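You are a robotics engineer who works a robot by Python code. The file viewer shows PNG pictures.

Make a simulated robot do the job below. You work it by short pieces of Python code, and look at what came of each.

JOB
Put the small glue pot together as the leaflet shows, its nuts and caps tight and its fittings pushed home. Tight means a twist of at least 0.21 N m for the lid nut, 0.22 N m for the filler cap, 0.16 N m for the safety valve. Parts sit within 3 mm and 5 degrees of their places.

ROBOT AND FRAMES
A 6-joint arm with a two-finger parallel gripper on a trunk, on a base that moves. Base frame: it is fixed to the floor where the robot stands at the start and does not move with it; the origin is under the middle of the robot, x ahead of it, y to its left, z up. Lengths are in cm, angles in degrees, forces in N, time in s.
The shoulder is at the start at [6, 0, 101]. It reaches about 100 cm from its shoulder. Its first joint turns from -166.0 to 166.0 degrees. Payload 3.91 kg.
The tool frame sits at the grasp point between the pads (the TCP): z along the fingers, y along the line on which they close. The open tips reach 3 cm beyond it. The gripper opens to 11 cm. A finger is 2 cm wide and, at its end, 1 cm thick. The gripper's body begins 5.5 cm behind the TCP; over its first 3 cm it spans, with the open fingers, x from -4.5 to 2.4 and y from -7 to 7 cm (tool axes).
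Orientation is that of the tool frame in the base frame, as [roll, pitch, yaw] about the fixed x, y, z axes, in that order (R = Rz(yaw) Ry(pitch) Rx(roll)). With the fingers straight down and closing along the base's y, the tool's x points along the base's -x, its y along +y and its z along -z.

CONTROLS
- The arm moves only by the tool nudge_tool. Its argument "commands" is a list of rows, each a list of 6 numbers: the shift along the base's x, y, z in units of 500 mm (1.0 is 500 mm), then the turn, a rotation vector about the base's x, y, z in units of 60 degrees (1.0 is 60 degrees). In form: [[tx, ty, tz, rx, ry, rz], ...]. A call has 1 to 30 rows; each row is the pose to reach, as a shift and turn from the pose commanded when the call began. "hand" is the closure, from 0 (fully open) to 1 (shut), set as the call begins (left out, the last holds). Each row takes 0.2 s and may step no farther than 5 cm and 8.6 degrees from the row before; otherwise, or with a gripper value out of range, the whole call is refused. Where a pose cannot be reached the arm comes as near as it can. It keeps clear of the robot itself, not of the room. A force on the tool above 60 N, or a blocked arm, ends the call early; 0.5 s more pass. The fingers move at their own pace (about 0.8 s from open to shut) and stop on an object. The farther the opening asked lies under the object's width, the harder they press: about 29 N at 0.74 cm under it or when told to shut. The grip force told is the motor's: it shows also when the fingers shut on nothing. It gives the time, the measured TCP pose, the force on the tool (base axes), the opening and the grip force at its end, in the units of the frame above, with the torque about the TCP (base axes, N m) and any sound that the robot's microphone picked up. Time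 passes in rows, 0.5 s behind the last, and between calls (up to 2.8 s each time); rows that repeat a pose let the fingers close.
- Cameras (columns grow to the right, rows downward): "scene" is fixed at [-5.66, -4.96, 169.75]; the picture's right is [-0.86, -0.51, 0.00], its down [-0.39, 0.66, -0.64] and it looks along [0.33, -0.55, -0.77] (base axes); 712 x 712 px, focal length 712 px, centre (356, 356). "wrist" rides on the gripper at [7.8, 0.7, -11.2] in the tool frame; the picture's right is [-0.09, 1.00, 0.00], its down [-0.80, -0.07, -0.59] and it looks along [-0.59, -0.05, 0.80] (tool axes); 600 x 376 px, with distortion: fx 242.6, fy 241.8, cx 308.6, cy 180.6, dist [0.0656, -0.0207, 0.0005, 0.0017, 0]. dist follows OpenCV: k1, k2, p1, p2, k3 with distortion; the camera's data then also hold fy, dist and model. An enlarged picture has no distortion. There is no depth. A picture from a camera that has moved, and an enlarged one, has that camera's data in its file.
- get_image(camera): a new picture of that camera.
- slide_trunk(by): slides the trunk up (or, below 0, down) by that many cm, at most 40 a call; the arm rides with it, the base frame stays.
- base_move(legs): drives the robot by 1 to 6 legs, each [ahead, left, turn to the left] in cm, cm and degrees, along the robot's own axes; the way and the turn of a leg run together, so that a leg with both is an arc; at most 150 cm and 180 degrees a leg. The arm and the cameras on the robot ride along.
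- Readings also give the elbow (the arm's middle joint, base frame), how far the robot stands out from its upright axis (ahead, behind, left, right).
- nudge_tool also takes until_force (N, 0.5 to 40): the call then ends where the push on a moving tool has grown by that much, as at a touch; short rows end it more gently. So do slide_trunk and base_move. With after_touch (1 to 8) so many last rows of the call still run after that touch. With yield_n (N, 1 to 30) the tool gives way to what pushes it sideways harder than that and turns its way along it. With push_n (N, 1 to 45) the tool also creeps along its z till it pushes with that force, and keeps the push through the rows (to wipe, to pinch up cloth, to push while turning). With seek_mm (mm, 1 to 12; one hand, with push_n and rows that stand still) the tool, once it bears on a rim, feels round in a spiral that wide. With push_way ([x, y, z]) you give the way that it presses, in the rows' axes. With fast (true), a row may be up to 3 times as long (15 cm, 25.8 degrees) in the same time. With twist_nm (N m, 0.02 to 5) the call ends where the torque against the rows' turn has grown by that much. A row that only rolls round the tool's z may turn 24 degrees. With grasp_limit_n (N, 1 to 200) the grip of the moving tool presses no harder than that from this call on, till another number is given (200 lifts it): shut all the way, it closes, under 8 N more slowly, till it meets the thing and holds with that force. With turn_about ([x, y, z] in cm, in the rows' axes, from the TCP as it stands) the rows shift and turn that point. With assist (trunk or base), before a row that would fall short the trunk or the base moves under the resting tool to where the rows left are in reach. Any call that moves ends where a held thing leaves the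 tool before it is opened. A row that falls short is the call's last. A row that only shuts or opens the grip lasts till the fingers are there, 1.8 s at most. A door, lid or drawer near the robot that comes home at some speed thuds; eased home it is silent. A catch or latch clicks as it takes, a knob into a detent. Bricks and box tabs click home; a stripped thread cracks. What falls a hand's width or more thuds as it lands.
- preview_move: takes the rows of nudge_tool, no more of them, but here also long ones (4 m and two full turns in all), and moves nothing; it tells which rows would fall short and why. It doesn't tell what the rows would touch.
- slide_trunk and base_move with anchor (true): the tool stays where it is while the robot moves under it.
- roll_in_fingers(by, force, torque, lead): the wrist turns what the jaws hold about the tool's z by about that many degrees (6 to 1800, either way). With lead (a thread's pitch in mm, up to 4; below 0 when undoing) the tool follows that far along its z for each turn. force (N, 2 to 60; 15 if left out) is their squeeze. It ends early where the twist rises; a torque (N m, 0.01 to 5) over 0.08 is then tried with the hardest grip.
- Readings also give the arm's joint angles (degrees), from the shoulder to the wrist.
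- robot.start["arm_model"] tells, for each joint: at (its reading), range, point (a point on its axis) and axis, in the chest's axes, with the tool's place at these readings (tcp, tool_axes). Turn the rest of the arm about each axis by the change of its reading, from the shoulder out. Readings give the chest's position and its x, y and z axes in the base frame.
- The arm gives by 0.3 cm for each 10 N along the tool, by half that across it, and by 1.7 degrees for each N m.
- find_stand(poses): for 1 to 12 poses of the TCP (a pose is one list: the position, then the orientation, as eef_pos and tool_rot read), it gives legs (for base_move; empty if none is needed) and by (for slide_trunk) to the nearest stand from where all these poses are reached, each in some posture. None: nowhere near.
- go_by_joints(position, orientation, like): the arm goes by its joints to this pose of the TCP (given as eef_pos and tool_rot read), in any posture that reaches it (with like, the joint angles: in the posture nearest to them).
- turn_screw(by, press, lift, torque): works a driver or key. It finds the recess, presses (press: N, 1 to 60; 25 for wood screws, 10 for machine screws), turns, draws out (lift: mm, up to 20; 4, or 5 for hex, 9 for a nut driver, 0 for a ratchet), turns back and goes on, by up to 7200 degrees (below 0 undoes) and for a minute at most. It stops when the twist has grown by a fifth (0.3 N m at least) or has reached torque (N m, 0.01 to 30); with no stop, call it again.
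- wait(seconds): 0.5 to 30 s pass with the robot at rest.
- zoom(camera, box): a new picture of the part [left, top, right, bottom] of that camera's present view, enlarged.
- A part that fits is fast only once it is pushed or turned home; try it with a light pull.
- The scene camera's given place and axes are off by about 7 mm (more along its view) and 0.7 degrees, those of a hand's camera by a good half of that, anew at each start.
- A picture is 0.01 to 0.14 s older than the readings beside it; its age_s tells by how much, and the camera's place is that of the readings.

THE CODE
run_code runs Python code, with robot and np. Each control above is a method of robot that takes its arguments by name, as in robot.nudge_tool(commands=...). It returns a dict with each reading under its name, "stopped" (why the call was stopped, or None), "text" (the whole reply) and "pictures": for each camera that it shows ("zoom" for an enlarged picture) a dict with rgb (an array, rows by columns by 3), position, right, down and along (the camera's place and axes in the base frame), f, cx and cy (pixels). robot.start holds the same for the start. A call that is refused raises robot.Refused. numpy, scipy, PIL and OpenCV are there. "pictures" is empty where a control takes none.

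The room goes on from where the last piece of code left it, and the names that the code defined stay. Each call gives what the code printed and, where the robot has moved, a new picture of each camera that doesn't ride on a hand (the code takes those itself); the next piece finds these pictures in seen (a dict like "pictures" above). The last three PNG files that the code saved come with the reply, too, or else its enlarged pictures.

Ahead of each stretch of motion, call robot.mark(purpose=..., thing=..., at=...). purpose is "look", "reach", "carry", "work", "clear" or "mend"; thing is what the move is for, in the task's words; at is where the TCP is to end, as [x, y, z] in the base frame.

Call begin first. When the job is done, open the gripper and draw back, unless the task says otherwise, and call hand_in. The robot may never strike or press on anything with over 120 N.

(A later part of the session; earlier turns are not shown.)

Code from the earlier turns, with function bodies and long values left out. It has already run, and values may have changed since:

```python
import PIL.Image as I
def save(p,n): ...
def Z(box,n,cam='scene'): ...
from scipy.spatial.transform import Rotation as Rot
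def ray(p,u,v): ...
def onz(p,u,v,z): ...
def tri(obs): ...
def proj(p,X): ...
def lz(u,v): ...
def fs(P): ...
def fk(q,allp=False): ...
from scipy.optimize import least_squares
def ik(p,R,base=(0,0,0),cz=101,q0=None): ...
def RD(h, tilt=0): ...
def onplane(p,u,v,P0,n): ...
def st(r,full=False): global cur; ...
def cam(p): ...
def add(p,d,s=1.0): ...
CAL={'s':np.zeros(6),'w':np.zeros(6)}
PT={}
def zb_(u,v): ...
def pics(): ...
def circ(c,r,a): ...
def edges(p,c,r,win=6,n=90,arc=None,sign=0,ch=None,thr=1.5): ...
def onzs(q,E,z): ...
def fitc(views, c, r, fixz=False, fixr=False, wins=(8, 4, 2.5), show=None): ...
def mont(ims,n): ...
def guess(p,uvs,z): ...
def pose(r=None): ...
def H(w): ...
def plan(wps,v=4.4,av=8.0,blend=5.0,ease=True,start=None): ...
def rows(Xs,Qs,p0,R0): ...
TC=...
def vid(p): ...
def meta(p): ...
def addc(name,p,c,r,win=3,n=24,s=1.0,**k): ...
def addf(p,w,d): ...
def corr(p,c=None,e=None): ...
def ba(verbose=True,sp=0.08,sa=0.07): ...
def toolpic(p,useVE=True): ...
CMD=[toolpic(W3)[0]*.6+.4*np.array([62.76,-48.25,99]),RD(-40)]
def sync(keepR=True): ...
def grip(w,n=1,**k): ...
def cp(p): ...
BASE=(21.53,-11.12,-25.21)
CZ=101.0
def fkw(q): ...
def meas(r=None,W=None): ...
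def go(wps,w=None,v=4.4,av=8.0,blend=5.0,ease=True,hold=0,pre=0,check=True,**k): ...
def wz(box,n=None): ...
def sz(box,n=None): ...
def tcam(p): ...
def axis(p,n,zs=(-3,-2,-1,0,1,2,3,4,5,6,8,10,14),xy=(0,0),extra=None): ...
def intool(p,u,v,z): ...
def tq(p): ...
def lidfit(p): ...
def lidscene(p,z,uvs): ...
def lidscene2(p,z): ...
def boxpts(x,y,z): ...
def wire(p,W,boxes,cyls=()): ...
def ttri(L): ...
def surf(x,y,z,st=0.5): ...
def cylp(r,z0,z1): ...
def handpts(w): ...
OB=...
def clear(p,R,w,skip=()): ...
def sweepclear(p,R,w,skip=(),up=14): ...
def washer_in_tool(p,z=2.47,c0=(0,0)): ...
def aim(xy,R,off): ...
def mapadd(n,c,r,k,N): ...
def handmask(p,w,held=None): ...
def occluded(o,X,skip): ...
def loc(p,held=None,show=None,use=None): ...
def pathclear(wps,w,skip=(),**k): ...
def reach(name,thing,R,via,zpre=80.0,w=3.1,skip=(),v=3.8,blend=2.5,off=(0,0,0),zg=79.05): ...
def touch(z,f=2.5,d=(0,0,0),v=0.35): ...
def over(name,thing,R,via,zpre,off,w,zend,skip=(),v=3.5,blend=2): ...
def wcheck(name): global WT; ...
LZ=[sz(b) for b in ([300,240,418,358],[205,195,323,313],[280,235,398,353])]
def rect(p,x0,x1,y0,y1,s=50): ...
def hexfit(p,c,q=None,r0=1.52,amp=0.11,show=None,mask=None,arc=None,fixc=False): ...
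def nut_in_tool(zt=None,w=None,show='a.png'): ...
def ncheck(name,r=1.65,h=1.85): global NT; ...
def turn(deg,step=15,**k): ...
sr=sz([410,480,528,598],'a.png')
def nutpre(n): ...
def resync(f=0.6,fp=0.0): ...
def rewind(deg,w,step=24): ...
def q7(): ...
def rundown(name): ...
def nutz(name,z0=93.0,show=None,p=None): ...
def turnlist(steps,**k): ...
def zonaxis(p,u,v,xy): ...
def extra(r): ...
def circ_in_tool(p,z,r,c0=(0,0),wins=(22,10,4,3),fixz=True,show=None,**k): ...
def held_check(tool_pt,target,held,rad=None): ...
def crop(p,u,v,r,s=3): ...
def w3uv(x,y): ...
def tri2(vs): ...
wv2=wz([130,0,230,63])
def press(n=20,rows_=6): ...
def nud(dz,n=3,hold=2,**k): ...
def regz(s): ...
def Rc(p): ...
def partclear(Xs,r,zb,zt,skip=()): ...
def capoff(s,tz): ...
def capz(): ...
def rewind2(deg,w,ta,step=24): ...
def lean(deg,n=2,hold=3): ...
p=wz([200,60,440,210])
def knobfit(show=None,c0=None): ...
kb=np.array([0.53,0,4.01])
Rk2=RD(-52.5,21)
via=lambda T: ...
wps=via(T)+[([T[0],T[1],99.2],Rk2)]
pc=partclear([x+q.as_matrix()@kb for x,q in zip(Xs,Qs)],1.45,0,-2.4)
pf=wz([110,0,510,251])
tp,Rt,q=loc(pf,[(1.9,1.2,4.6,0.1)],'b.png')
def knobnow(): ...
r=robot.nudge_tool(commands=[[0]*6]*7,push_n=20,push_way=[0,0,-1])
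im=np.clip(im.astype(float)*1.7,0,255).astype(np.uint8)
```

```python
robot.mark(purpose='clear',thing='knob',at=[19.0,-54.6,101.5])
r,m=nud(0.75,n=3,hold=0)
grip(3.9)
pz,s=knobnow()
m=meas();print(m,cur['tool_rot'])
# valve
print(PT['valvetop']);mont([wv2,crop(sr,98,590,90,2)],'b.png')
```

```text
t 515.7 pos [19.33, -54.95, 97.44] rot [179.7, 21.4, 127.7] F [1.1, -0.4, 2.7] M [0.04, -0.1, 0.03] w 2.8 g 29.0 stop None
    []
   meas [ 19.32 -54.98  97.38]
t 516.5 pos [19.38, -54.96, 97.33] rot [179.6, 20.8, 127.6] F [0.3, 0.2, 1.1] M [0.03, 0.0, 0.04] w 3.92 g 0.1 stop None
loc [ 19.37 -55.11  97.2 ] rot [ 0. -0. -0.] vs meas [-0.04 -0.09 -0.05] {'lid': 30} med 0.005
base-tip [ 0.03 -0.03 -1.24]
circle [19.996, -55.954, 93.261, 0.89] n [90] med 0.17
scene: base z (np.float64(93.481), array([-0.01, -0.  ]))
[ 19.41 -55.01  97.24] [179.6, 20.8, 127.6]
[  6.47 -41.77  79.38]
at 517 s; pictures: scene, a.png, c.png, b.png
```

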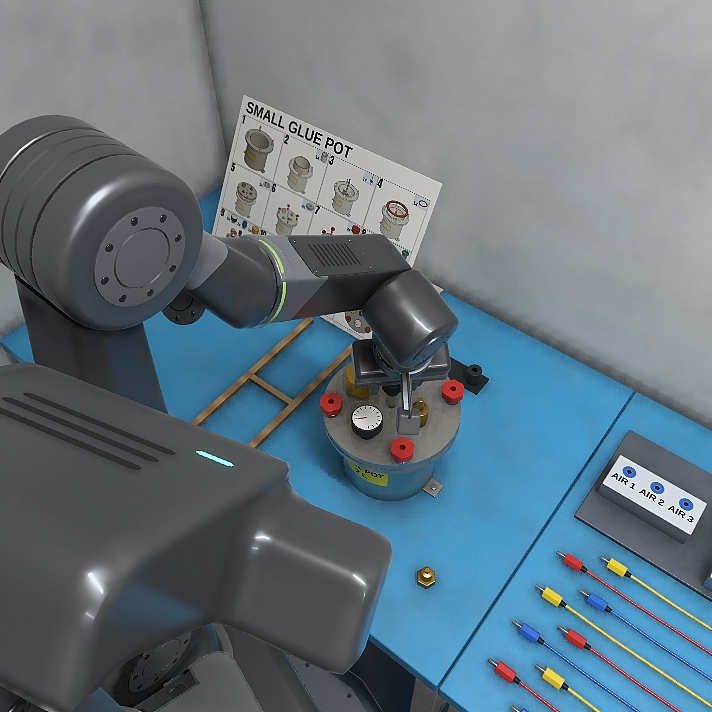

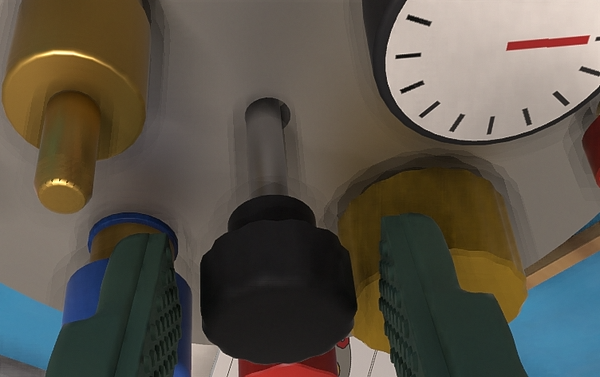

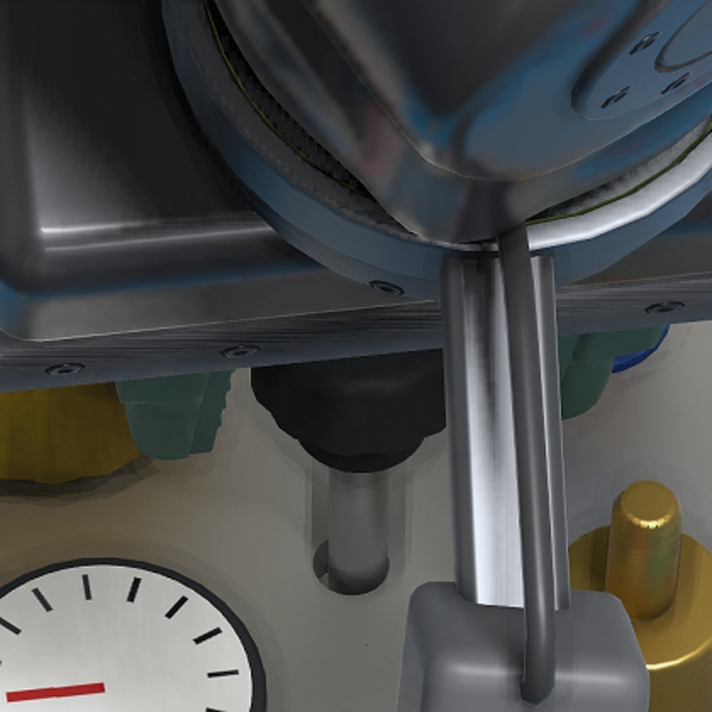

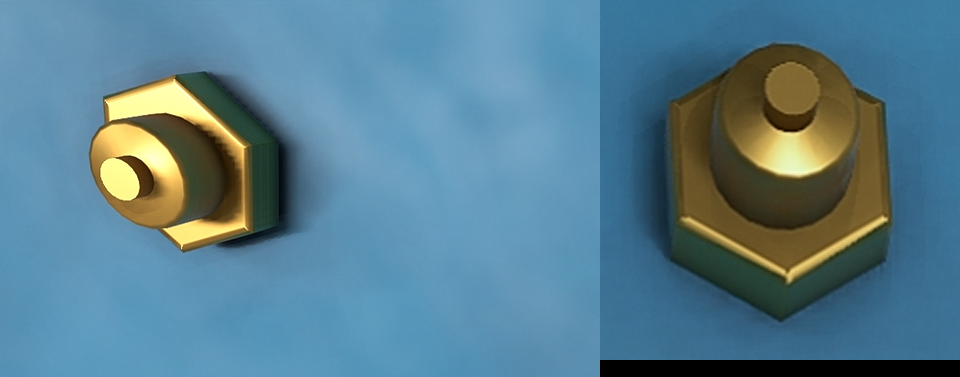

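```python
def sruv(x,y): return (8+(x-600)/2,500+y/2)
print(tri2([(wv2,120,177),(sr,*sruv(792,87))]))
for a,b in(((104,97),(788,283)),((177,76),(672,222)),((250,143),(668,103))): pass
X=np.array([onz(corr(wv2),u,v,76.08) for u,v in[(207,72),(279,141),(277,226)]]);print(X)
for z in(77.1,77.28,77.4):
    X=np.array([onz(corr(wv2),u,v,z) for u,v in[(104,97),(177,76),(250,143),(248,233),(183,251)]]);c_,r_=guess(wv2,[(104,97),(177,76),(250,143),(248,233),(183,251)],z)
    Y=np.array([onz(corr(sr),*sruv(u,v),z) for u,v in[(668,103),(672,222),(788,283),(889,219),(884,103)]]);c2,r2=guess(sr,[sruv(u,v) for u,v in[(668,103),(672,222),(788,283),(889,219),(884,103)]],z)
    print(z,c_,r_,np.degrees(np.arctan2(*(X-c_)[:,1::-1].T))%60,c2,r2,np.degrees(np.arctan2(*(Y-c2)[:,1::-1].T))%60)
```

```text
(array([  6.54, -41.74,  79.32]), [array([-0.4,  1.6]), array([-1.2,  0.9])])
[[  7.2  -40.55  76.08]
 [  7.89 -41.76  76.08]
 [  7.15 -42.96  76.08]]
77.1 [  6.45 -41.73  77.1 ] 1.3724240590719832 [ 0.26 59.3   1.14 57.01  0.41] [  6.57 -41.82  77.1 ] 1.3824658100926253 [ 0.74  0.1   1.69  1.45 59.18]
77.28 [  6.55 -41.73  77.28] 1.3643062932551882 [ 0.26 59.3   1.14 57.01  0.41] [  6.55 -41.75  77.28] 1.3797846401984193 [ 0.74  0.1   1.69  1.45 59.18]
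77.4 [  6.61 -41.74  77.4 ] 1.3588944493776856 [ 0.26 59.3   1.14 57.01  0.41] [  6.53 -41.7   77.4 ] 1.3779971936008228 [ 0.74  0.1   1.69  1.45 59.18]
at 517 s; pictures: none, as the robot has not moved
```

```python
PT['valve']=np.array([6.55,-41.74,79.35]);OB['valve']=(PT['valve'][:2].copy(),0.9,76,79.35)
OB['knobon']=(PT['shaft'][:2].copy(),1.5,93.4,95.85)
CMD[0][2]=97.3;c=CMD[0].copy();Rv=RD(0.3)
ERR=np.array([0.15,0.17,0])
via=lambda T:[(c+[-0.6,0.8,3.8],Rk2),([T[0]+2.5,T[1]-2.5,99.0],RD(-12,4)),([T[0],T[1],92],Rv)]
T=aim(PT['valve'],Rv,np.zeros(3))
Xs,Qs,_,_=plan(via(T)+[([T[0],T[1],82.0],Rv)],start=CMD,v=3.0,av=8.4,blend=2.0);cl=[clear(x,q.as_matrix(),3.9,('valve',))[0] for x,q in zip(Xs,Qs)];print(cl)
assert min(x[0] for x in cl)>0.3 and min(x[0] for x in cl[3:])>1.2
reach('valve','safety valve',Rv,via,zpre=82.0,w=3.9,skip=('knobon',),v=3.0,blend=2.0,zg=79.35)
p=wz([230,90,410,203]);axis(p,'a.png');wv3=p;s=sz([392,540,462,610],'b.png')
```

```text
[(0.24, 'knobon'), (1.74, 'knobon'), (2.19, 'dipstub'), (2.44, 'dipstub'), (3.49, 'dipstub'), (4.22, 'studmp'), (4.53, 'studmp'), (4.88, 'studmp'), (5.44, 'studmp'), (6.05, 'studmp'), (5.4, 'studmp'), (4.59, 'studmp'), (4.19, 'lid'), (4.19, 'lid'), (4.19, 'lid')]
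Traceback (most recent call last):
  File "code203", line 8, in <module>
    assert min(x[0] for x in cl)>0.3 and min(x[0] for x in cl[3:])>1.2
           ^^^^^^^^^^^^^^^^^^^^^^^^^^^^^^^^^^^^^^^^^^^^^^^^^^^^^^^^^^^
AssertionError
at 517 s; pictures: none, as the robot has not moved
```

```python
reach('valve','safety valve',Rv,via,zpre=82.0,w=3.9,skip=('knobon',),v=3.0,blend=2.0,zg=79.35)
p=wz([230,90,410,203]);axis(p,'a.png');wv3=p;s=sz([392,540,462,610],'b.png')
```

```text
clearance ((0.89, 'valve'), 14)
t 519.9 pos [6.53, -41.8, 82.03] rot [179.7, 0.2, -179.7] F [0.3, 0.1, -0.4] M [-0.01, 0.02, -0.01] w 3.92 g 0.1 stop None
   cmd [  6.4  -41.91  82.  ] meas [  6.51 -41.8   82.02] err [0.11 0.11 0.02] [ 0.3 -0.2  0. ]
at 520 s; pictures: scene, a.png, b.png
```

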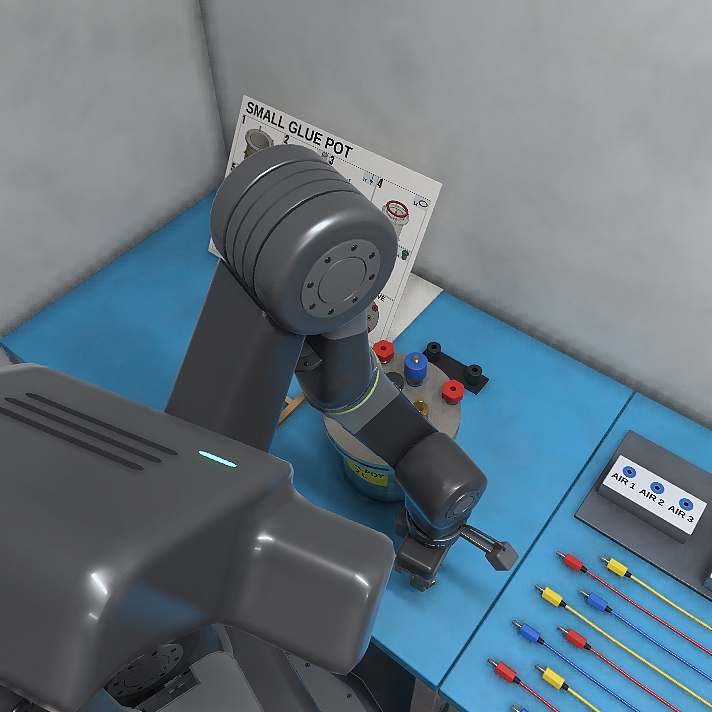

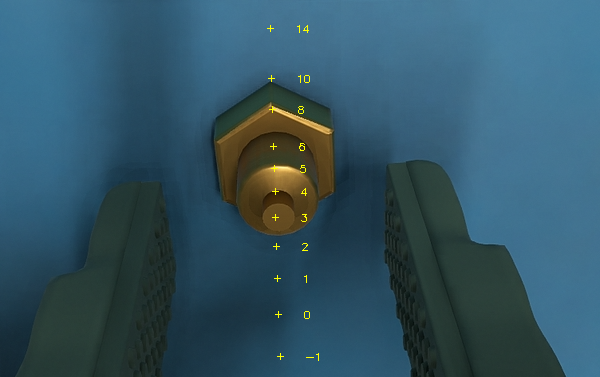

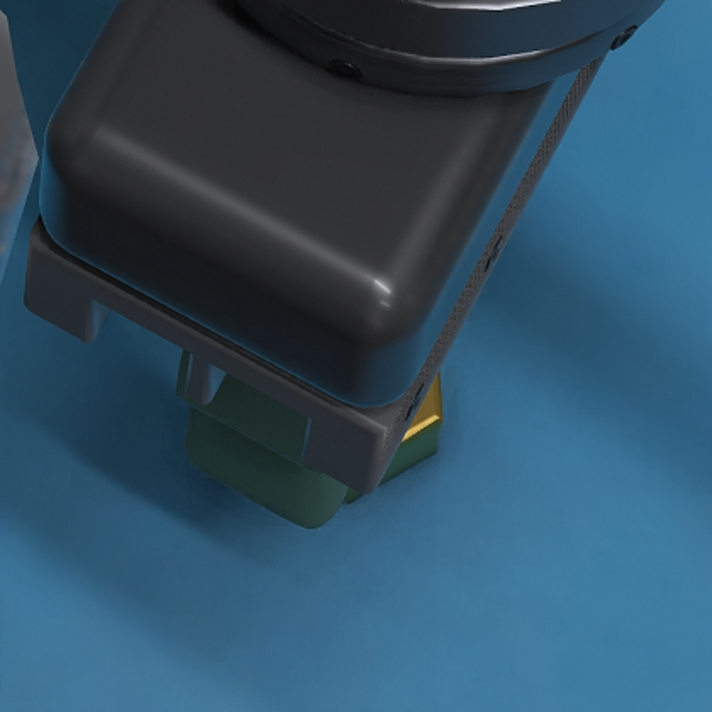

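```python
m=meas();xt,rr=circ_in_tool(p,m[2]-79.36,0.3,c0=(-0.05,0),wins=(14,4,3),fixz=True,sign=0,show='a.png');print(xt,rr)
Hx=np.array([intool(p,u,v,m[2]-77.26) for u,v in[(271,103),(333,130),(215,142),(222,200),(333,195)]]);print(Hx)
print(intool(p,271,82,m[2]-76.08))
dxy=(CMD[1]@np.r_[xt[:2],0])[:2];print(dxy)
assert np.abs(dxy).max()<0.3
c=CMD[0]+np.r_[0.5*dxy,0]
go([np.r_[c[:2],81.2],np.r_[c[:2],79.38]],v=0.7,blend=.3,until_force=5)
m=meas();p=wz([230,110,410,223]);axis(p,'b.png');xt,rr=circ_in_tool(p,m[2]-79.36,0.3,c0=(0,0),wins=(14,4,3),fixz=True,sign=0);print(xt,rr)
```

```text
circle [6.262, -41.848, 79.339, 0.332] n [90] med 1.02
[0.14 0.06 2.66] 0.3317264970665286
[[ 1.51  0.04  4.76]
 [ 0.85  1.22  4.76]
 [ 0.79 -1.13  4.76]
 [-0.52 -1.14  4.76]
 [-0.6   1.17  4.76]]
[1.47 0.05 5.94]
[-0.14  0.06]
t 521.5 pos [6.52, -41.81, 79.33] rot [179.7, 0.2, -179.7] F [0.7, 0.5, 0.2] M [0.0, 0.0, 0.02] w 3.92 g 0.0 stop None
   cmd [  6.33 -41.88  79.38] meas [  6.41 -41.78  79.34] err [ 0.08  0.1  -0.04] [ 0.3 -0.2  0. ]
circle [6.176, -41.925, 79.399, 0.292] n [90] med 0.25
[ 0.16 -0.05 -0.02] 0.2924148803034311
at 522 s; pictures: scene, a.png, b.png
```

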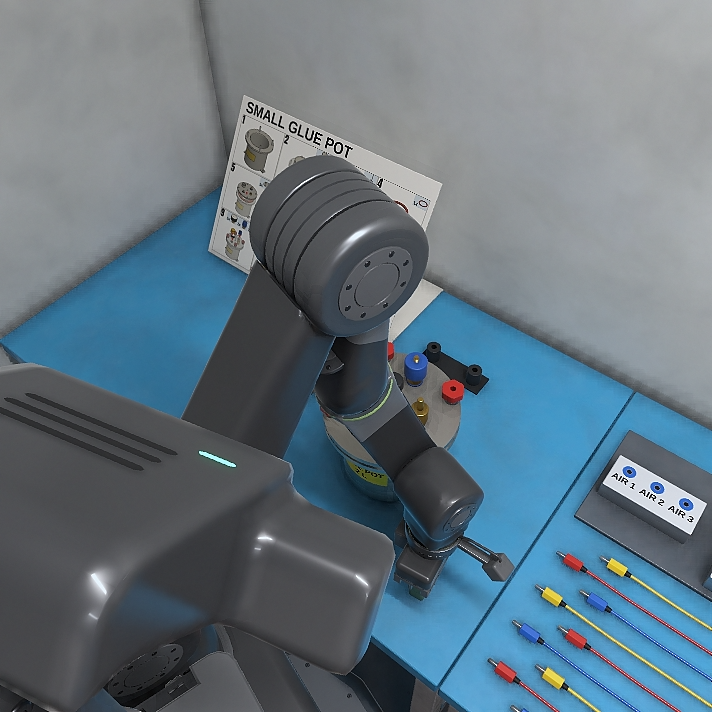

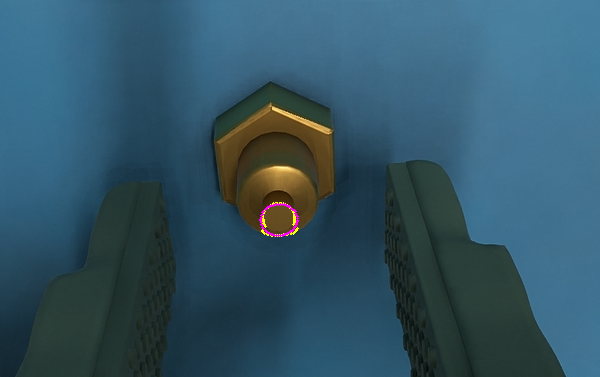

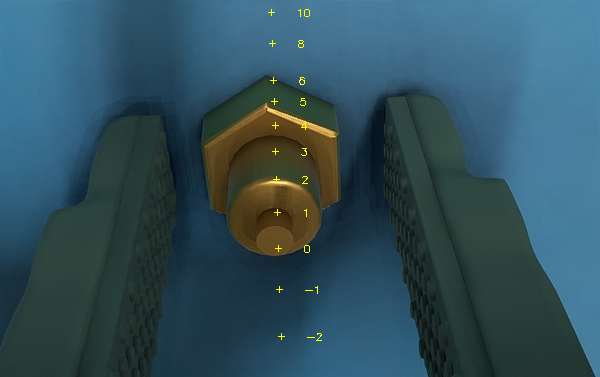

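```python
grip(0)
m=meas();p=wz([230,110,410,223]);xt,rr=circ_in_tool(p,m[2]-79.36,0.3,c0=(0.16,0),wins=(8,4,3),fixz=True,sign=0);print(xt,rr)
assert 2.2<cur['gripper_width']<2.5
del OB['valve'];vb=np.r_[xt[:2],m[2]-76.08];print(vb)
c=CMD[0].copy();Rv2=RD(72)
via=lambda T:[([c[0],c[1],92.0],RD(15)),([c[0]+2.0,c[1]-5,100.6],RD(35)),([T[0]-3,T[1]+2,100.7],Rv2),([T[0],T[1],100.6],Rv2)]
T=aim(PT['regon'],Rv2,vb);wps=via(T)+[([T[0],T[1],99.45],Rv2)]
Xs,Qs,_,_=plan(wps,start=CMD,v=3.0,av=8.4,blend=1.5);cl=[clear(x,q.as_matrix(),2.4,())[0] for x,q in zip(Xs,Qs)];print(cl)
pc=partclear(Xs,1.4,3.26,0);print(pc);print(ik(np.r_[T[:2],98.5],Rv2,BASE,CZ)[0])
assert min(x[0] for x in cl)>1.0 and min(x[0] for x in pc)>0.6
over('regon','safety valve',Rv2,via,99.45,vb,2.4,98.3,v=3.0,blend=1.5)
p=wz([230,90,410,203]);axis(p,'a.png');s=sz([381,320,451,390],'c.png')
pf=wz([110,0,510,251]);tp,Rt,q=loc(pf,[(1.5,0,3.3,0.16)],'b.png');print('base-stub',tp+Rt@vb-PT['regon'])
```

```text
t 522.5 pos [6.54, -41.81, 79.29] rot [179.7, 0.3, -179.7] F [0.3, -1.1, 0.7] M [0.0, -0.06, -0.04] w 2.72 g 28.8 stop None
circle [6.196, -41.846, 79.44, 0.293] n [90] med 0.04
[ 0.14  0.03 -0.06] 0.29256110504485555
Traceback (most recent call last):
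  File "code206", line 3, in <module>
    assert 2.2<cur['gripper_width']<2.5
           ^^^^^^^^^^^^^^^^^^^^^^^^^^^^
AssertionError
at 523 s; pictures: scene, 970_zoom.png
```

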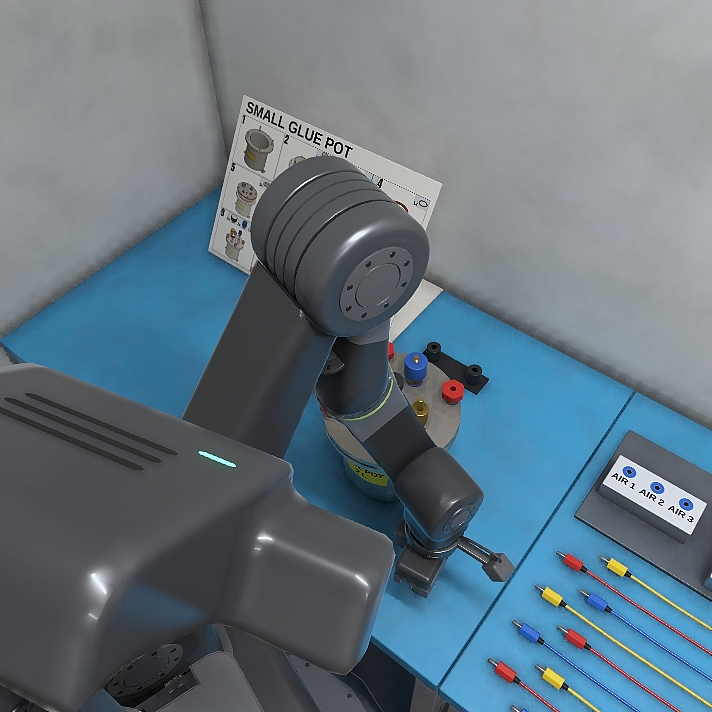

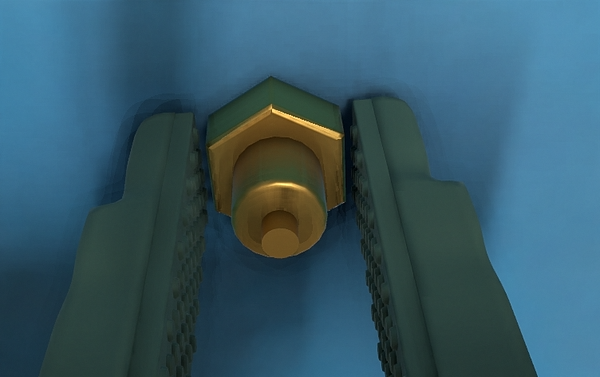

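```python
del OB['valve'];vb=np.r_[0.14,0.03,3.24];print(vb)
c=CMD[0].copy();Rv2=RD(72)
via=lambda T:[([c[0],c[1],92.0],RD(15)),([c[0]+2.0,c[1]-5,100.6],RD(35)),([T[0]-3,T[1]+2,100.7],Rv2),([T[0],T[1],100.6],Rv2)]
T=aim(PT['regon'],Rv2,vb);wps=via(T)+[([T[0],T[1],99.45],Rv2)]
Xs,Qs,_,_=plan(wps,start=CMD,v=3.0,av=8.4,blend=1.5);cl=[clear(x,q.as_matrix(),2.8,())[0] for x,q in zip(Xs,Qs)];print(cl)
pc=partclear(Xs,1.4,3.26,0);print(pc);print(ik(np.r_[T[:2],98.5],Rv2,BASE,CZ)[0])
assert min(x[0] for x in cl)>1.0 and min(x[0] for x in pc)>0.6
over('regon','safety valve',Rv2,via,99.45,vb,2.8,98.3,v=3.0,blend=1.5)
p=wz([230,90,410,203]);axis(p,'a.png');s=sz([381,320,451,390],'c.png')
pf=wz([110,0,510,251]);tp,Rt,q=loc(pf,[(1.5,0,3.3,0.16)],'b.png');print('base-stub',tp+Rt@vb-PT['regon'])
```

```text
[0.14 0.03 3.24]
[(4.19, 'lid'), (4.06, 'lid'), (4.07, 'lid'), (4.17, 'studmp'), (5.75, 'studmp'), (5.17, 'studmp'), (4.55, 'studmp'), (4.86, 'studmp'), (5.14, 'studmp'), (4.1, 'dipstub'), (2.31, 'dipstub'), (2.22, 'dipstub'), (2.38, 'knobon'), (2.23, 'regstub'), (2.06, 'regstub'), (1.38, 'regstub')]
[(11.15, 'potbody'), (9.86, 'lid'), (8.71, 'lid'), (8.27, 'studmp'), (8.05, 'studmp'), (6.89, 'studmp'), (5.66, 'studmp'), (5.54, 'studmp'), (5.3, 'studmp'), (4.81, 'studmp'), (2.61, 'dipstub'), (1.96, 'dipstub'), (2.35, 'dipstub'), (1.98, 'regstub'), (1.65, 'regstub'), (0.77, 'regstub')]
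[  66.34   31.75    0.     86.1     0.     62.19 -163.55]
clearance ((1.38, 'regstub'), 15)
t 526.1 pos [18.99, -61.24, 99.39] rot [-179.9, 0.3, -108.0] F [0.4, -1.0, -0.9] M [0.02, 0.01, -0.01] w 2.72 g 28.8 stop None
   cmd [ 19.15 -61.28  99.45] meas [ 19.01 -61.3   99.39] err [-0.14 -0.03 -0.06] [ 0.25 -0.19 -0.  ]
loc [ 19.15 -61.37  99.39] rot [-0. -0. -0.] vs meas [ 0.14 -0.07  0.01] {'lid': 51} med 0.002
base-stub [-0.15 -0.25  0.73]
at 526 s; pictures: scene, a.png, c.png, b.png
```

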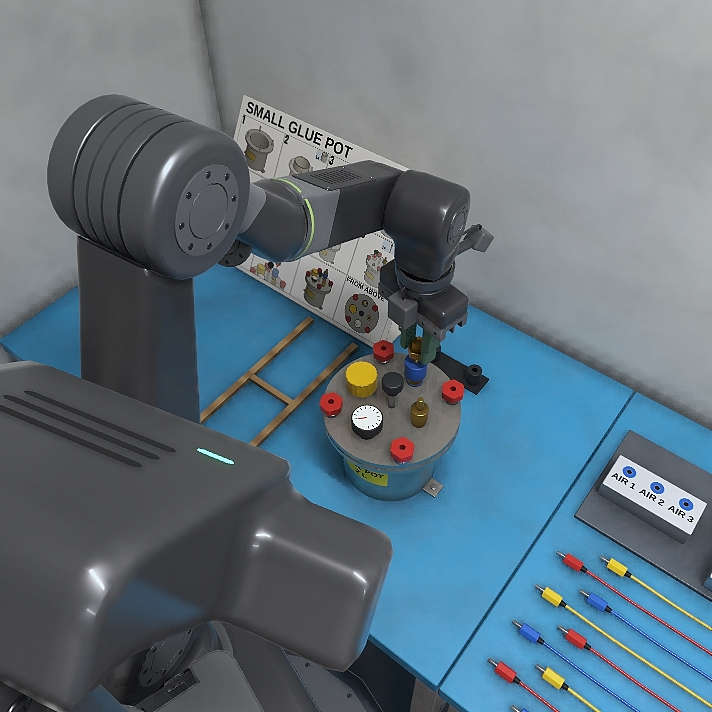

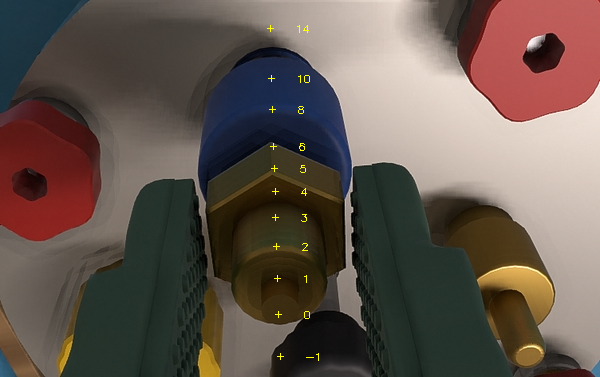

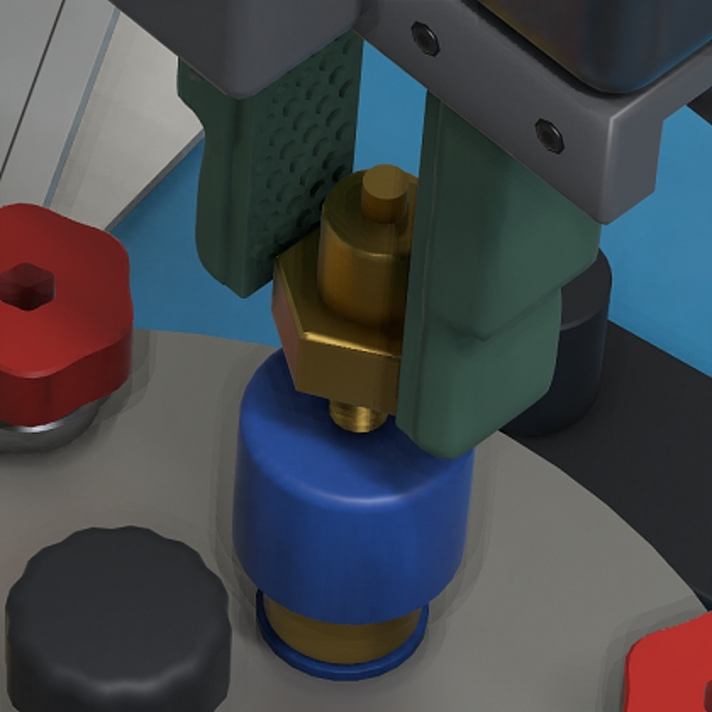

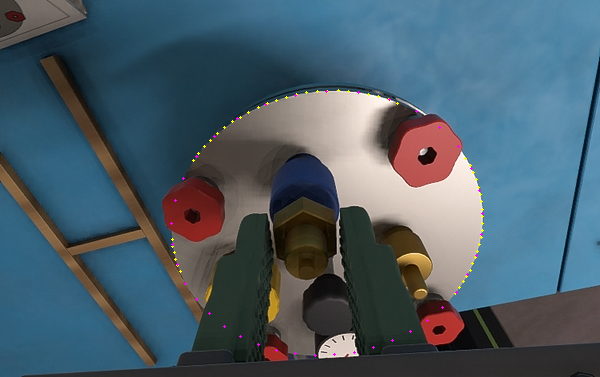

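```python
def valveoff(s,tp,uv=None):
    zt=tp[2]-3.24+3.28
    c0=onz(corr(s),*uv,zt) if uv else np.r_[PT['regon'][:2],zt]
    x=fitc([(s,dict(sign=0))],c0,0.295,fixz=True,wins=(6,4,3) if uv else (14,6,3));print('scene offset',x[:2]-[19.234,-61.244]);return x
x=valveoff(s,tp,(385,182))
Hs=[onz(corr(s),u,v,tp[2]-3.24) for u,v in[(297,392)]];print(Hs, np.array(Hs)[0][:2]-1.38*np.array([np.cos(np.radians(72)),np.sin(np.radians(72))])-[19.234,-61.244])
```

```text
circle [19.104, -61.198, 99.433, 0.297] n [87] med 0.16
scene offset [-0.13  0.05]
[array([ 19.58, -59.98,  96.15])] [-0.08 -0.05]
at 526 s; pictures: none, as the robot has not moved
```

```python
def fixpose(pz,tp,Rt):
    qw=dict(pz);qw['position']=tp+Rt@TC['position'];Rp=toolpic(pz)[1]
    for k in('right','down','along'): qw[k]=Rt@Rp.T@np.array(pz[k])
    return corr(qw,CAL['w'],np.zeros(6))
pz=wz([270,120,350,200]);I.fromarray(np.clip(pz['rgb']*2.2,0,255).astype(np.uint8)).save('a.png')
qw=fixpose(p,tp,Rt)
# regulator as the wrist camera sees it: lower edge of blue body and the disc
xr=fitc([(qw,dict(sign=0,arc=(205,300)))],[19.23,-61.24,91.95],1.56,fixz=True,fixr=True,wins=(8,4,3));
xd=fitc([(qw,dict(sign=1,arc=(225,280)))],[19.23,-61.24,90.43],1.2,fixz=True,fixr=True,wins=(8,4,3),show='b.png')
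xsr=fitc([(s,dict(sign=0,arc=(60,160)))],[19.23,-61.24,91.95],1.56,fixz=True,fixr=True,wins=(14,6,3))
x=fitc([(qw,dict(sign=0,arc=(205,300))),(s,dict(sign=0,arc=(60,160)))],[19.23,-61.24,91.95],1.56,fixr=True,wins=(8,4,3))
```

```text
circle [19.202, -61.249, 91.95, 1.56] n [90] med 0.21
circle [19.184, -61.289, 90.43, 1.2] n [90] med 0.11
circle [19.236, -61.248, 91.95, 1.56] n [90] med 0.3
circle [19.23, -61.252, 91.948, 1.56] n [90, 90] med 0.32
at 526 s; pictures: a.png, b.png
```

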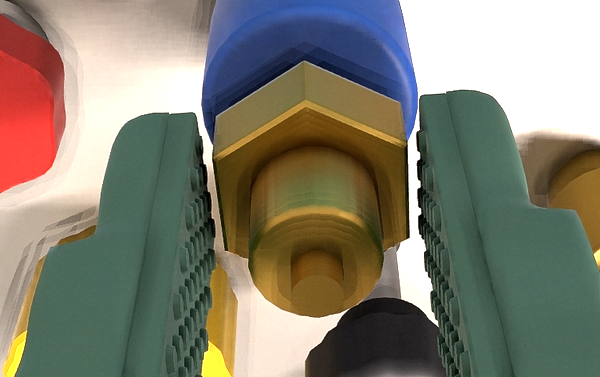

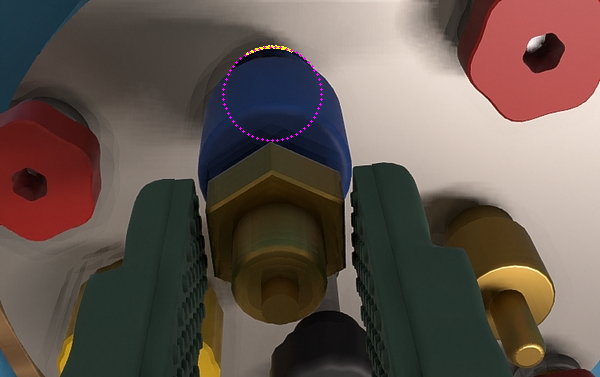

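```python
qz=fixpose(pz,tp,Rt)
X,e=tri2([(qz,318.5,297),(s,385,182)]);print('tip',X,e,X[:2]-[19.232,-61.25],'in tool',Rt.T@(X-tp))
# hexagon model: centre, height, heading, two tilts
def hexpts(y):
    R=Rot.from_rotvec(np.radians([y[4],y[5],0])).as_matrix();a=np.radians(y[3]+60*np.arange(6))
    ring=lambda z:y[:3]+np.c_[1.385*np.cos(a),1.385*np.sin(a),np.full(6,z)]@R.T
    return ring(0),ring(1.17),y[:3]+R@[0,0,y[6]]
obs=[(qz,0,3,(304,60)),(qz,1,3,(306,99)),(qz,1,2,(407,136)),(qz,1,4,(212,150)),(qz,0,2,(400,101)),(qz,0,4,(215,115)),(qz,1,1,(409,237)),(qz,1,5,(225,250)),(s,0,0,(297,392)),(s,1,0,(299,334)),(s,1,5,(275,260))]
def f(y):
    b,t,tip=hexpts(y);r=[(proj(corr(p_),(b,t)[k][i])[0]-uv) for p_,k,i,uv in obs]
    r+=[proj(qz,tip)[0]-(318.5,297),proj(corr(s),tip)[0]-(385,182)];return np.concatenate(r)
so=least_squares(f,[19.1,-61.4,96.15,72,0,0,3.28],loss='soft_l1');print(so.x,np.round(so.fun,1));print('base-stub',so.x[:2]-[19.232,-61.25],'in tool',Rt.T@(so.x[:3]-tp))
```

```text
tip [ 19.15 -61.33  99.24] [array([-2.1,  1.6]), array([1.6, 1.2])] [-0.08 -0.08] in tool [-0.04  0.01  0.15]
[ 19.16 -61.35  96.01  71.3    0.26  -0.78   3.26] [-0.3 -1.3 -0.3  1.5 -0.4  8.2  0.7  7.8 -1.6 -0.3  1.6 -1.4 -0.9  0.6 -0.2 -0.  -0.8  3.1  2.7  4.6  2.1 -1.3 -0.7 -0.3  4.7 -0.2]
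base-stub [-0.07 -0.1 ] in tool [-0.01 -0.    3.39]
at 526 s; pictures: none, as the robot has not moved
```

```python
vb=np.array([0,0,3.39])
robot.mark(purpose='carry',thing='safety valve',at=[19.2,-61.25,98.4])
r=touch(97.9,f=3,d=(0.0,-0.02,0),v=0.3)
def valvenow(show=True):
    s=sz([381,320,451,390],'c.png');pf=wz([110,0,510,251]);tp,Rt,q=loc(pf,[(1.5,0,3.4,0.0)]);print('base-stub',tp+Rt@vb-np.array([19.232,-61.25,95.42]))
    p=wz([230,90,410,203],'a.png');return s,p,tp
s,p,tp=valvenow()
```

```text
t 527.5 pos [19.22, -61.21, 98.66] rot [180.0, 0.4, -108.0] F [-1.3, 2.6, -2.0] M [0.07, 0.05, 0.01] w 2.72 g 28.7 stop stopped in row 5: the force on the tool changed by as much as was asked; the commanded pose now lies on the row's line, as far along as the tool got
   cmd [ 19.15 -61.3   98.66] meas [ 19.11 -61.24  98.66] err [-0.04  0.06  0.  ] [ 0.38 -0.12 -0.  ]
loc [ 19.24 -61.33  98.66] rot [-0. -0. -0.] vs meas [ 0.13 -0.09 -0.  ] {'lid': 50} med 0.001
base-stub [ 0.01 -0.06 -0.15]
at 528 s; pictures: scene, c.png, a.png
```

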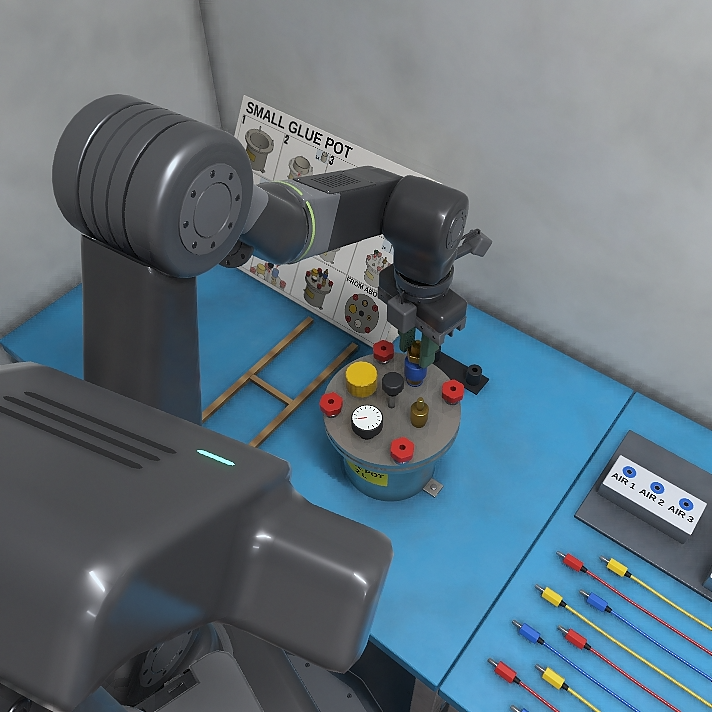

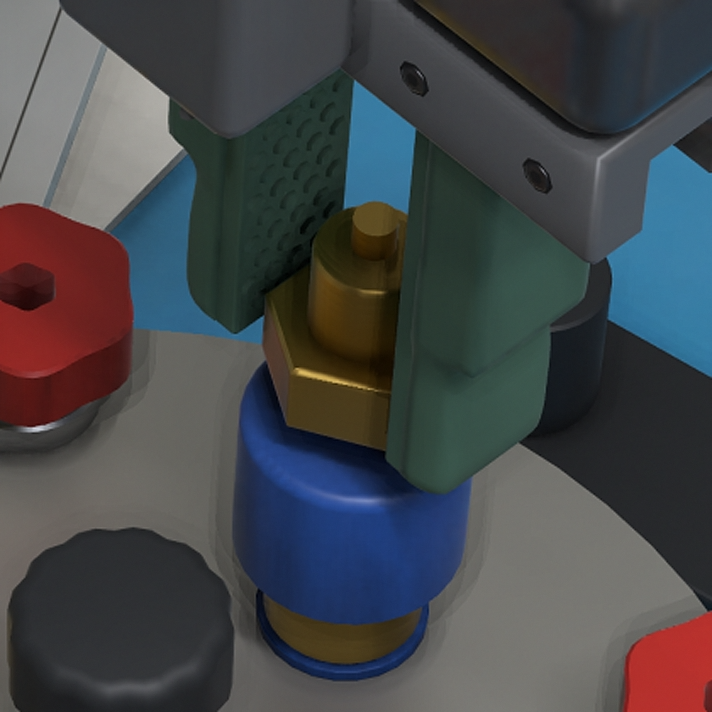

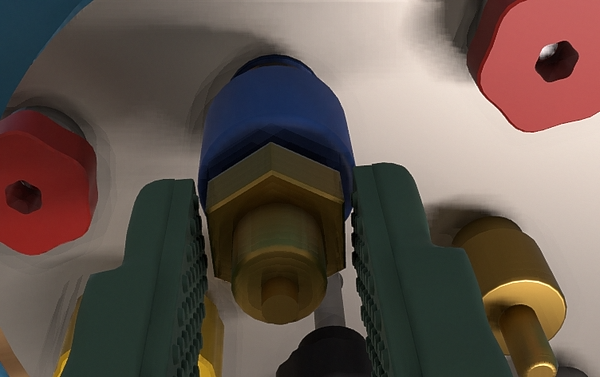

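```python
for z,w in((98.0,2.8),(98.0,3.6)):
    print(z,w,min(clear(np.array([19.23,-61.25,z]),RD(h),w,('regstub',))[0] for h in range(0,360,10)),min(clear(np.array([19.23,-61.25,z]),RD(h),w,('regstub','regon'))[0] for h in range(0,360,10)))
def valvez():
    s=sz([381,320,451,390],'c.png');m=meas()
    x=fitc([(s,dict(sign=0))],[19.23,-61.25,m[2]-0.13],0.295,fixz=True,fixr=True,wins=(12,5,3));print('tip z',zonaxis(s,*proj(corr(s),x[:3])[0],[19.234,-61.25]));return s
s=valvez()
robot.mark(purpose='work',thing='safety valve',at=[19.2,-61.25,98.1])
print(q7())
r=turn(330,step=15,push_n=4,twist_nm=0.13)
s=valvez()
```

```text
98.0 2.8 (0.25, 'regon') (1.35, 'knobon')
98.0 3.6 (0.33, 'regon') (0.98, 'knobon')
circle [19.239, -61.287, 98.534, 0.296] n [86] med 0.23
tip z (np.float64(98.572), array([-0.01, -0.  ]))
-163.3
t 532.4 pos [19.19, -61.1, 98.33] rot [179.9, 0.2, -77.9] F [-1.6, 4.1, 1.5] M [0.16, 0.13, 0.01] w 2.72 g 29.6 stop None
   turned 330.0 q7 166.7 dz -0.401 meas [ 19.18 -61.16  98.26] []
circle [19.213, -61.207, 98.133, 0.297] n [90] med 0.17
tip z (np.float64(98.074), array([0., 0.]))
at 532 s; pictures: scene, c.png
```

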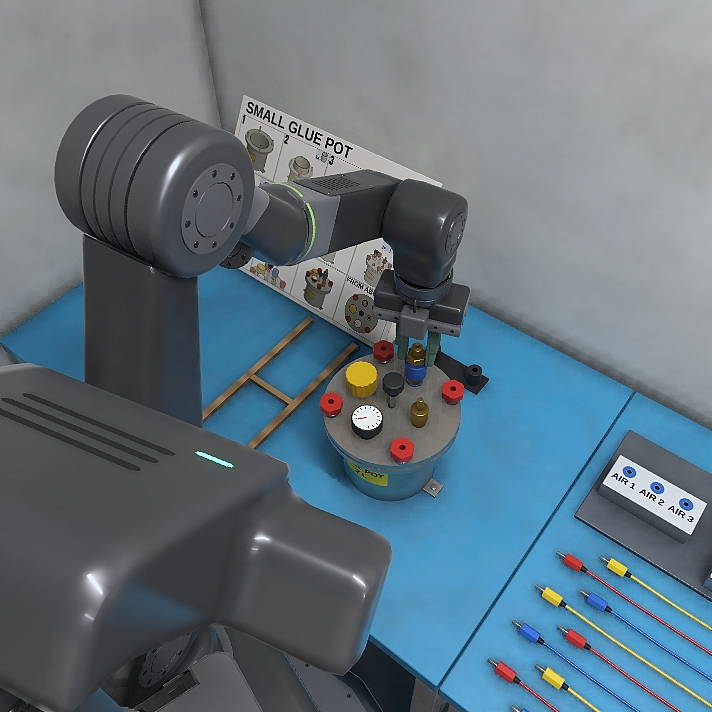

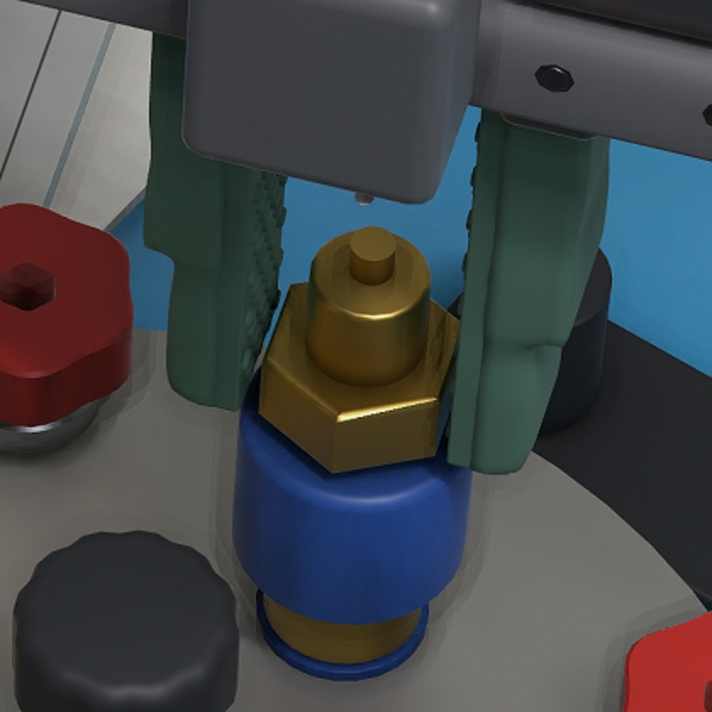

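```python
rewind(330,3.5)
s=valvez();pf=wz([110,0,510,251]);tp,Rt,q=loc(pf,[(1.5,0,3.4,0.0)]);print(tp-[19.232,-61.25,0],q7())
p=wz([230,90,410,203]);axis(p,'a.png')
```

```text
t 537.1 pos [19.1, -61.2, 98.13] rot [179.7, 0.3, -107.8] F [-0.4, 0.7, 0.6] M [0.0, -0.02, 0.0] w 3.53 g 0.3 stop None
circle [19.263, -61.306, 97.998, 0.298] n [87] med 0.2
tip z (np.float64(98.068), array([0.01, 0.  ]))
loc [ 19.23 -61.38  98.11] rot [-0. -0. -0.] vs meas [ 0.1  -0.1  -0.02] {'lid': 48} med 0.003
[-0.   -0.13 98.11] -163.4
at 537 s; pictures: scene, c.png, a.png
```

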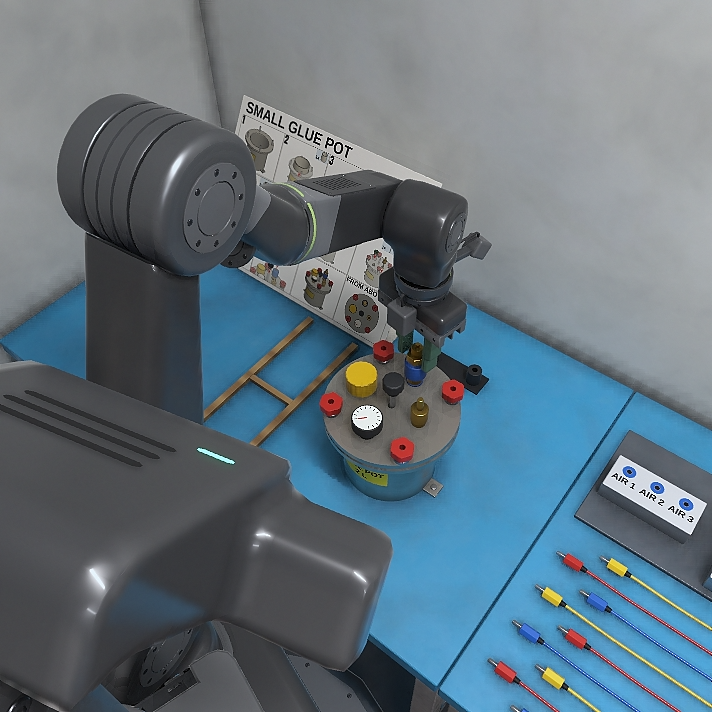

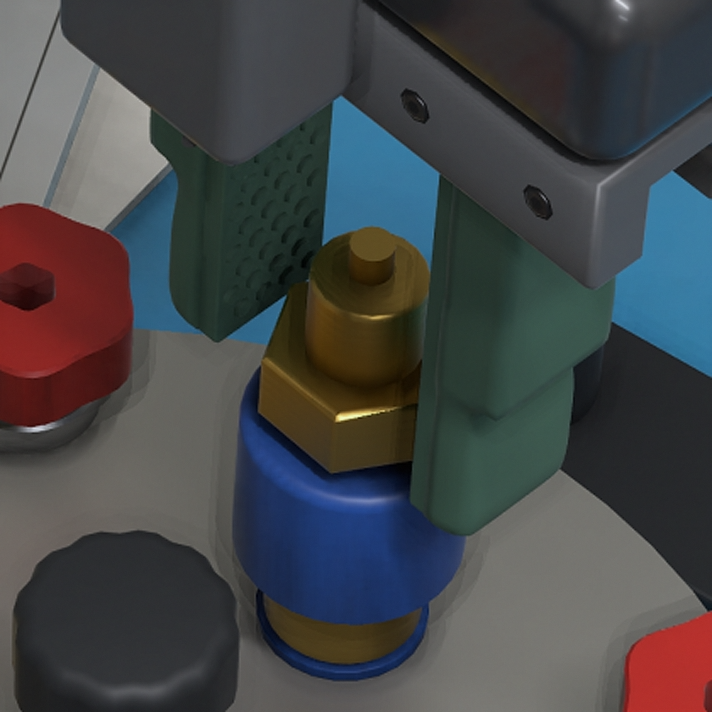

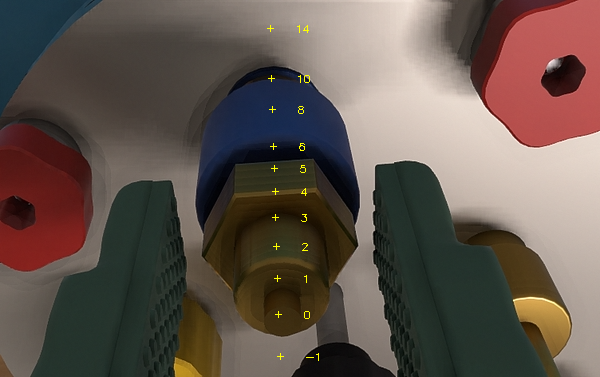

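```python
grip(0)
v_t=CMD[1].T@np.array([0,0.11,0]);ta=(CMD[1]@v_t).tolist()
r=turn(330,step=11,push_n=3,twist_nm=0.12,turn_about=ta)
CMD[0][:2]=CMD[0][:2]+np.array(ta)[:2]-(CMD[1]@v_t)[:2]
s=valvez()
```

```text
t 537.9 pos [19.12, -61.26, 98.21] rot [179.7, 0.3, -107.8] F [-1.6, 0.4, -0.7] M [0.0, 0.03, 0.03] w 2.38 g 28.8 stop None
t 544.4 pos [19.24, -61.2, 98.01] rot [179.7, 0.2, -77.8] F [-2.1, -2.1, 4.2] M [0.0, -0.01, 0.06] w 2.38 g 29.2 stop None
   turned 330.2 q7 166.8 dz -0.247 meas [ 19.23 -61.31  97.96] []
circle [19.283, -61.338, 97.831, 0.299] n [89] med 0.19
tip z (np.float64(97.946), array([0.01, 0.01]))
at 544 s; pictures: scene, c.png
```

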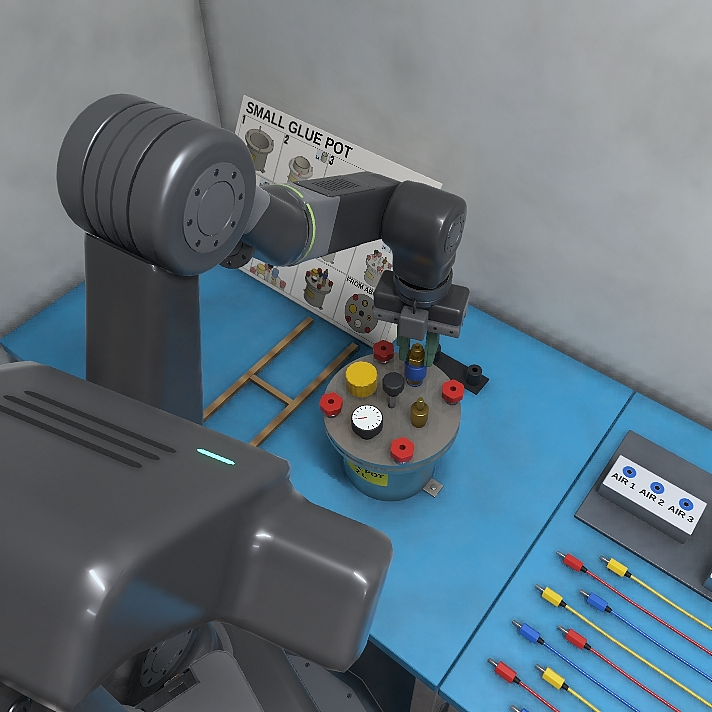

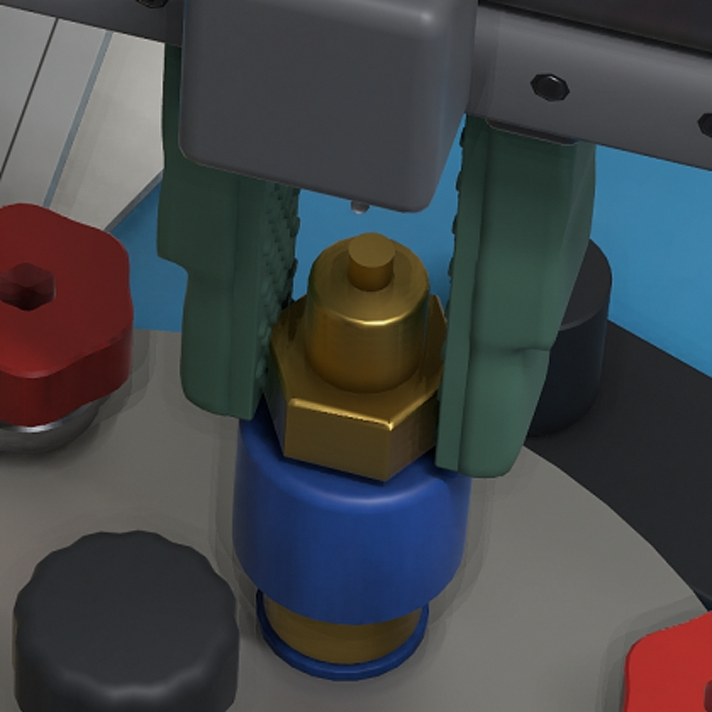

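```python
ta=np.array(CMD[1]@v_t);deg=240;a=np.arange(1,11)*24.
rw=[[0]*6,[0,0,0.2/50,0,0,0]]+[[0,0,0.2/50,0,0,x/60] for x in a]
r=robot.nudge_tool(commands=rw,hand=H(3.5));st(r);assert r['stopped'] is None
CMD[1]=Rot.from_euler('z',deg,degrees=True).as_matrix()@CMD[1];CMD[0][2]=meas()[2]
s=valvez();pf=wz([110,0,510,251],'a.png');tp,Rt,q=loc(pf,[(1.5,0,3.4,0.0)]);off=np.r_[np.array([19.232,-61.25])-tp[:2],0];print(off,tp[2],q7())
```

```text
t 548.6 pos [19.26, -61.31, 98.13] rot [179.4, 0.1, 162.4] F [0.7, 0.6, -0.2] M [0.01, -0.02, 0.01] w 3.47 g 0.1 stop None
circle [19.208, -61.187, 98.038, 0.297] n [90] med 0.22
tip z (np.float64(97.955), array([0., 0.]))
loc [ 19.29 -61.35  98.17] rot [ 0. -0. -0.] vs meas [0.04 0.04 0.  ] {'lid': 18} med 0.002
[-0.06  0.1   0.  ] 98.16993218605792 -74.0
at 549 s; pictures: scene, c.png, a.png
```

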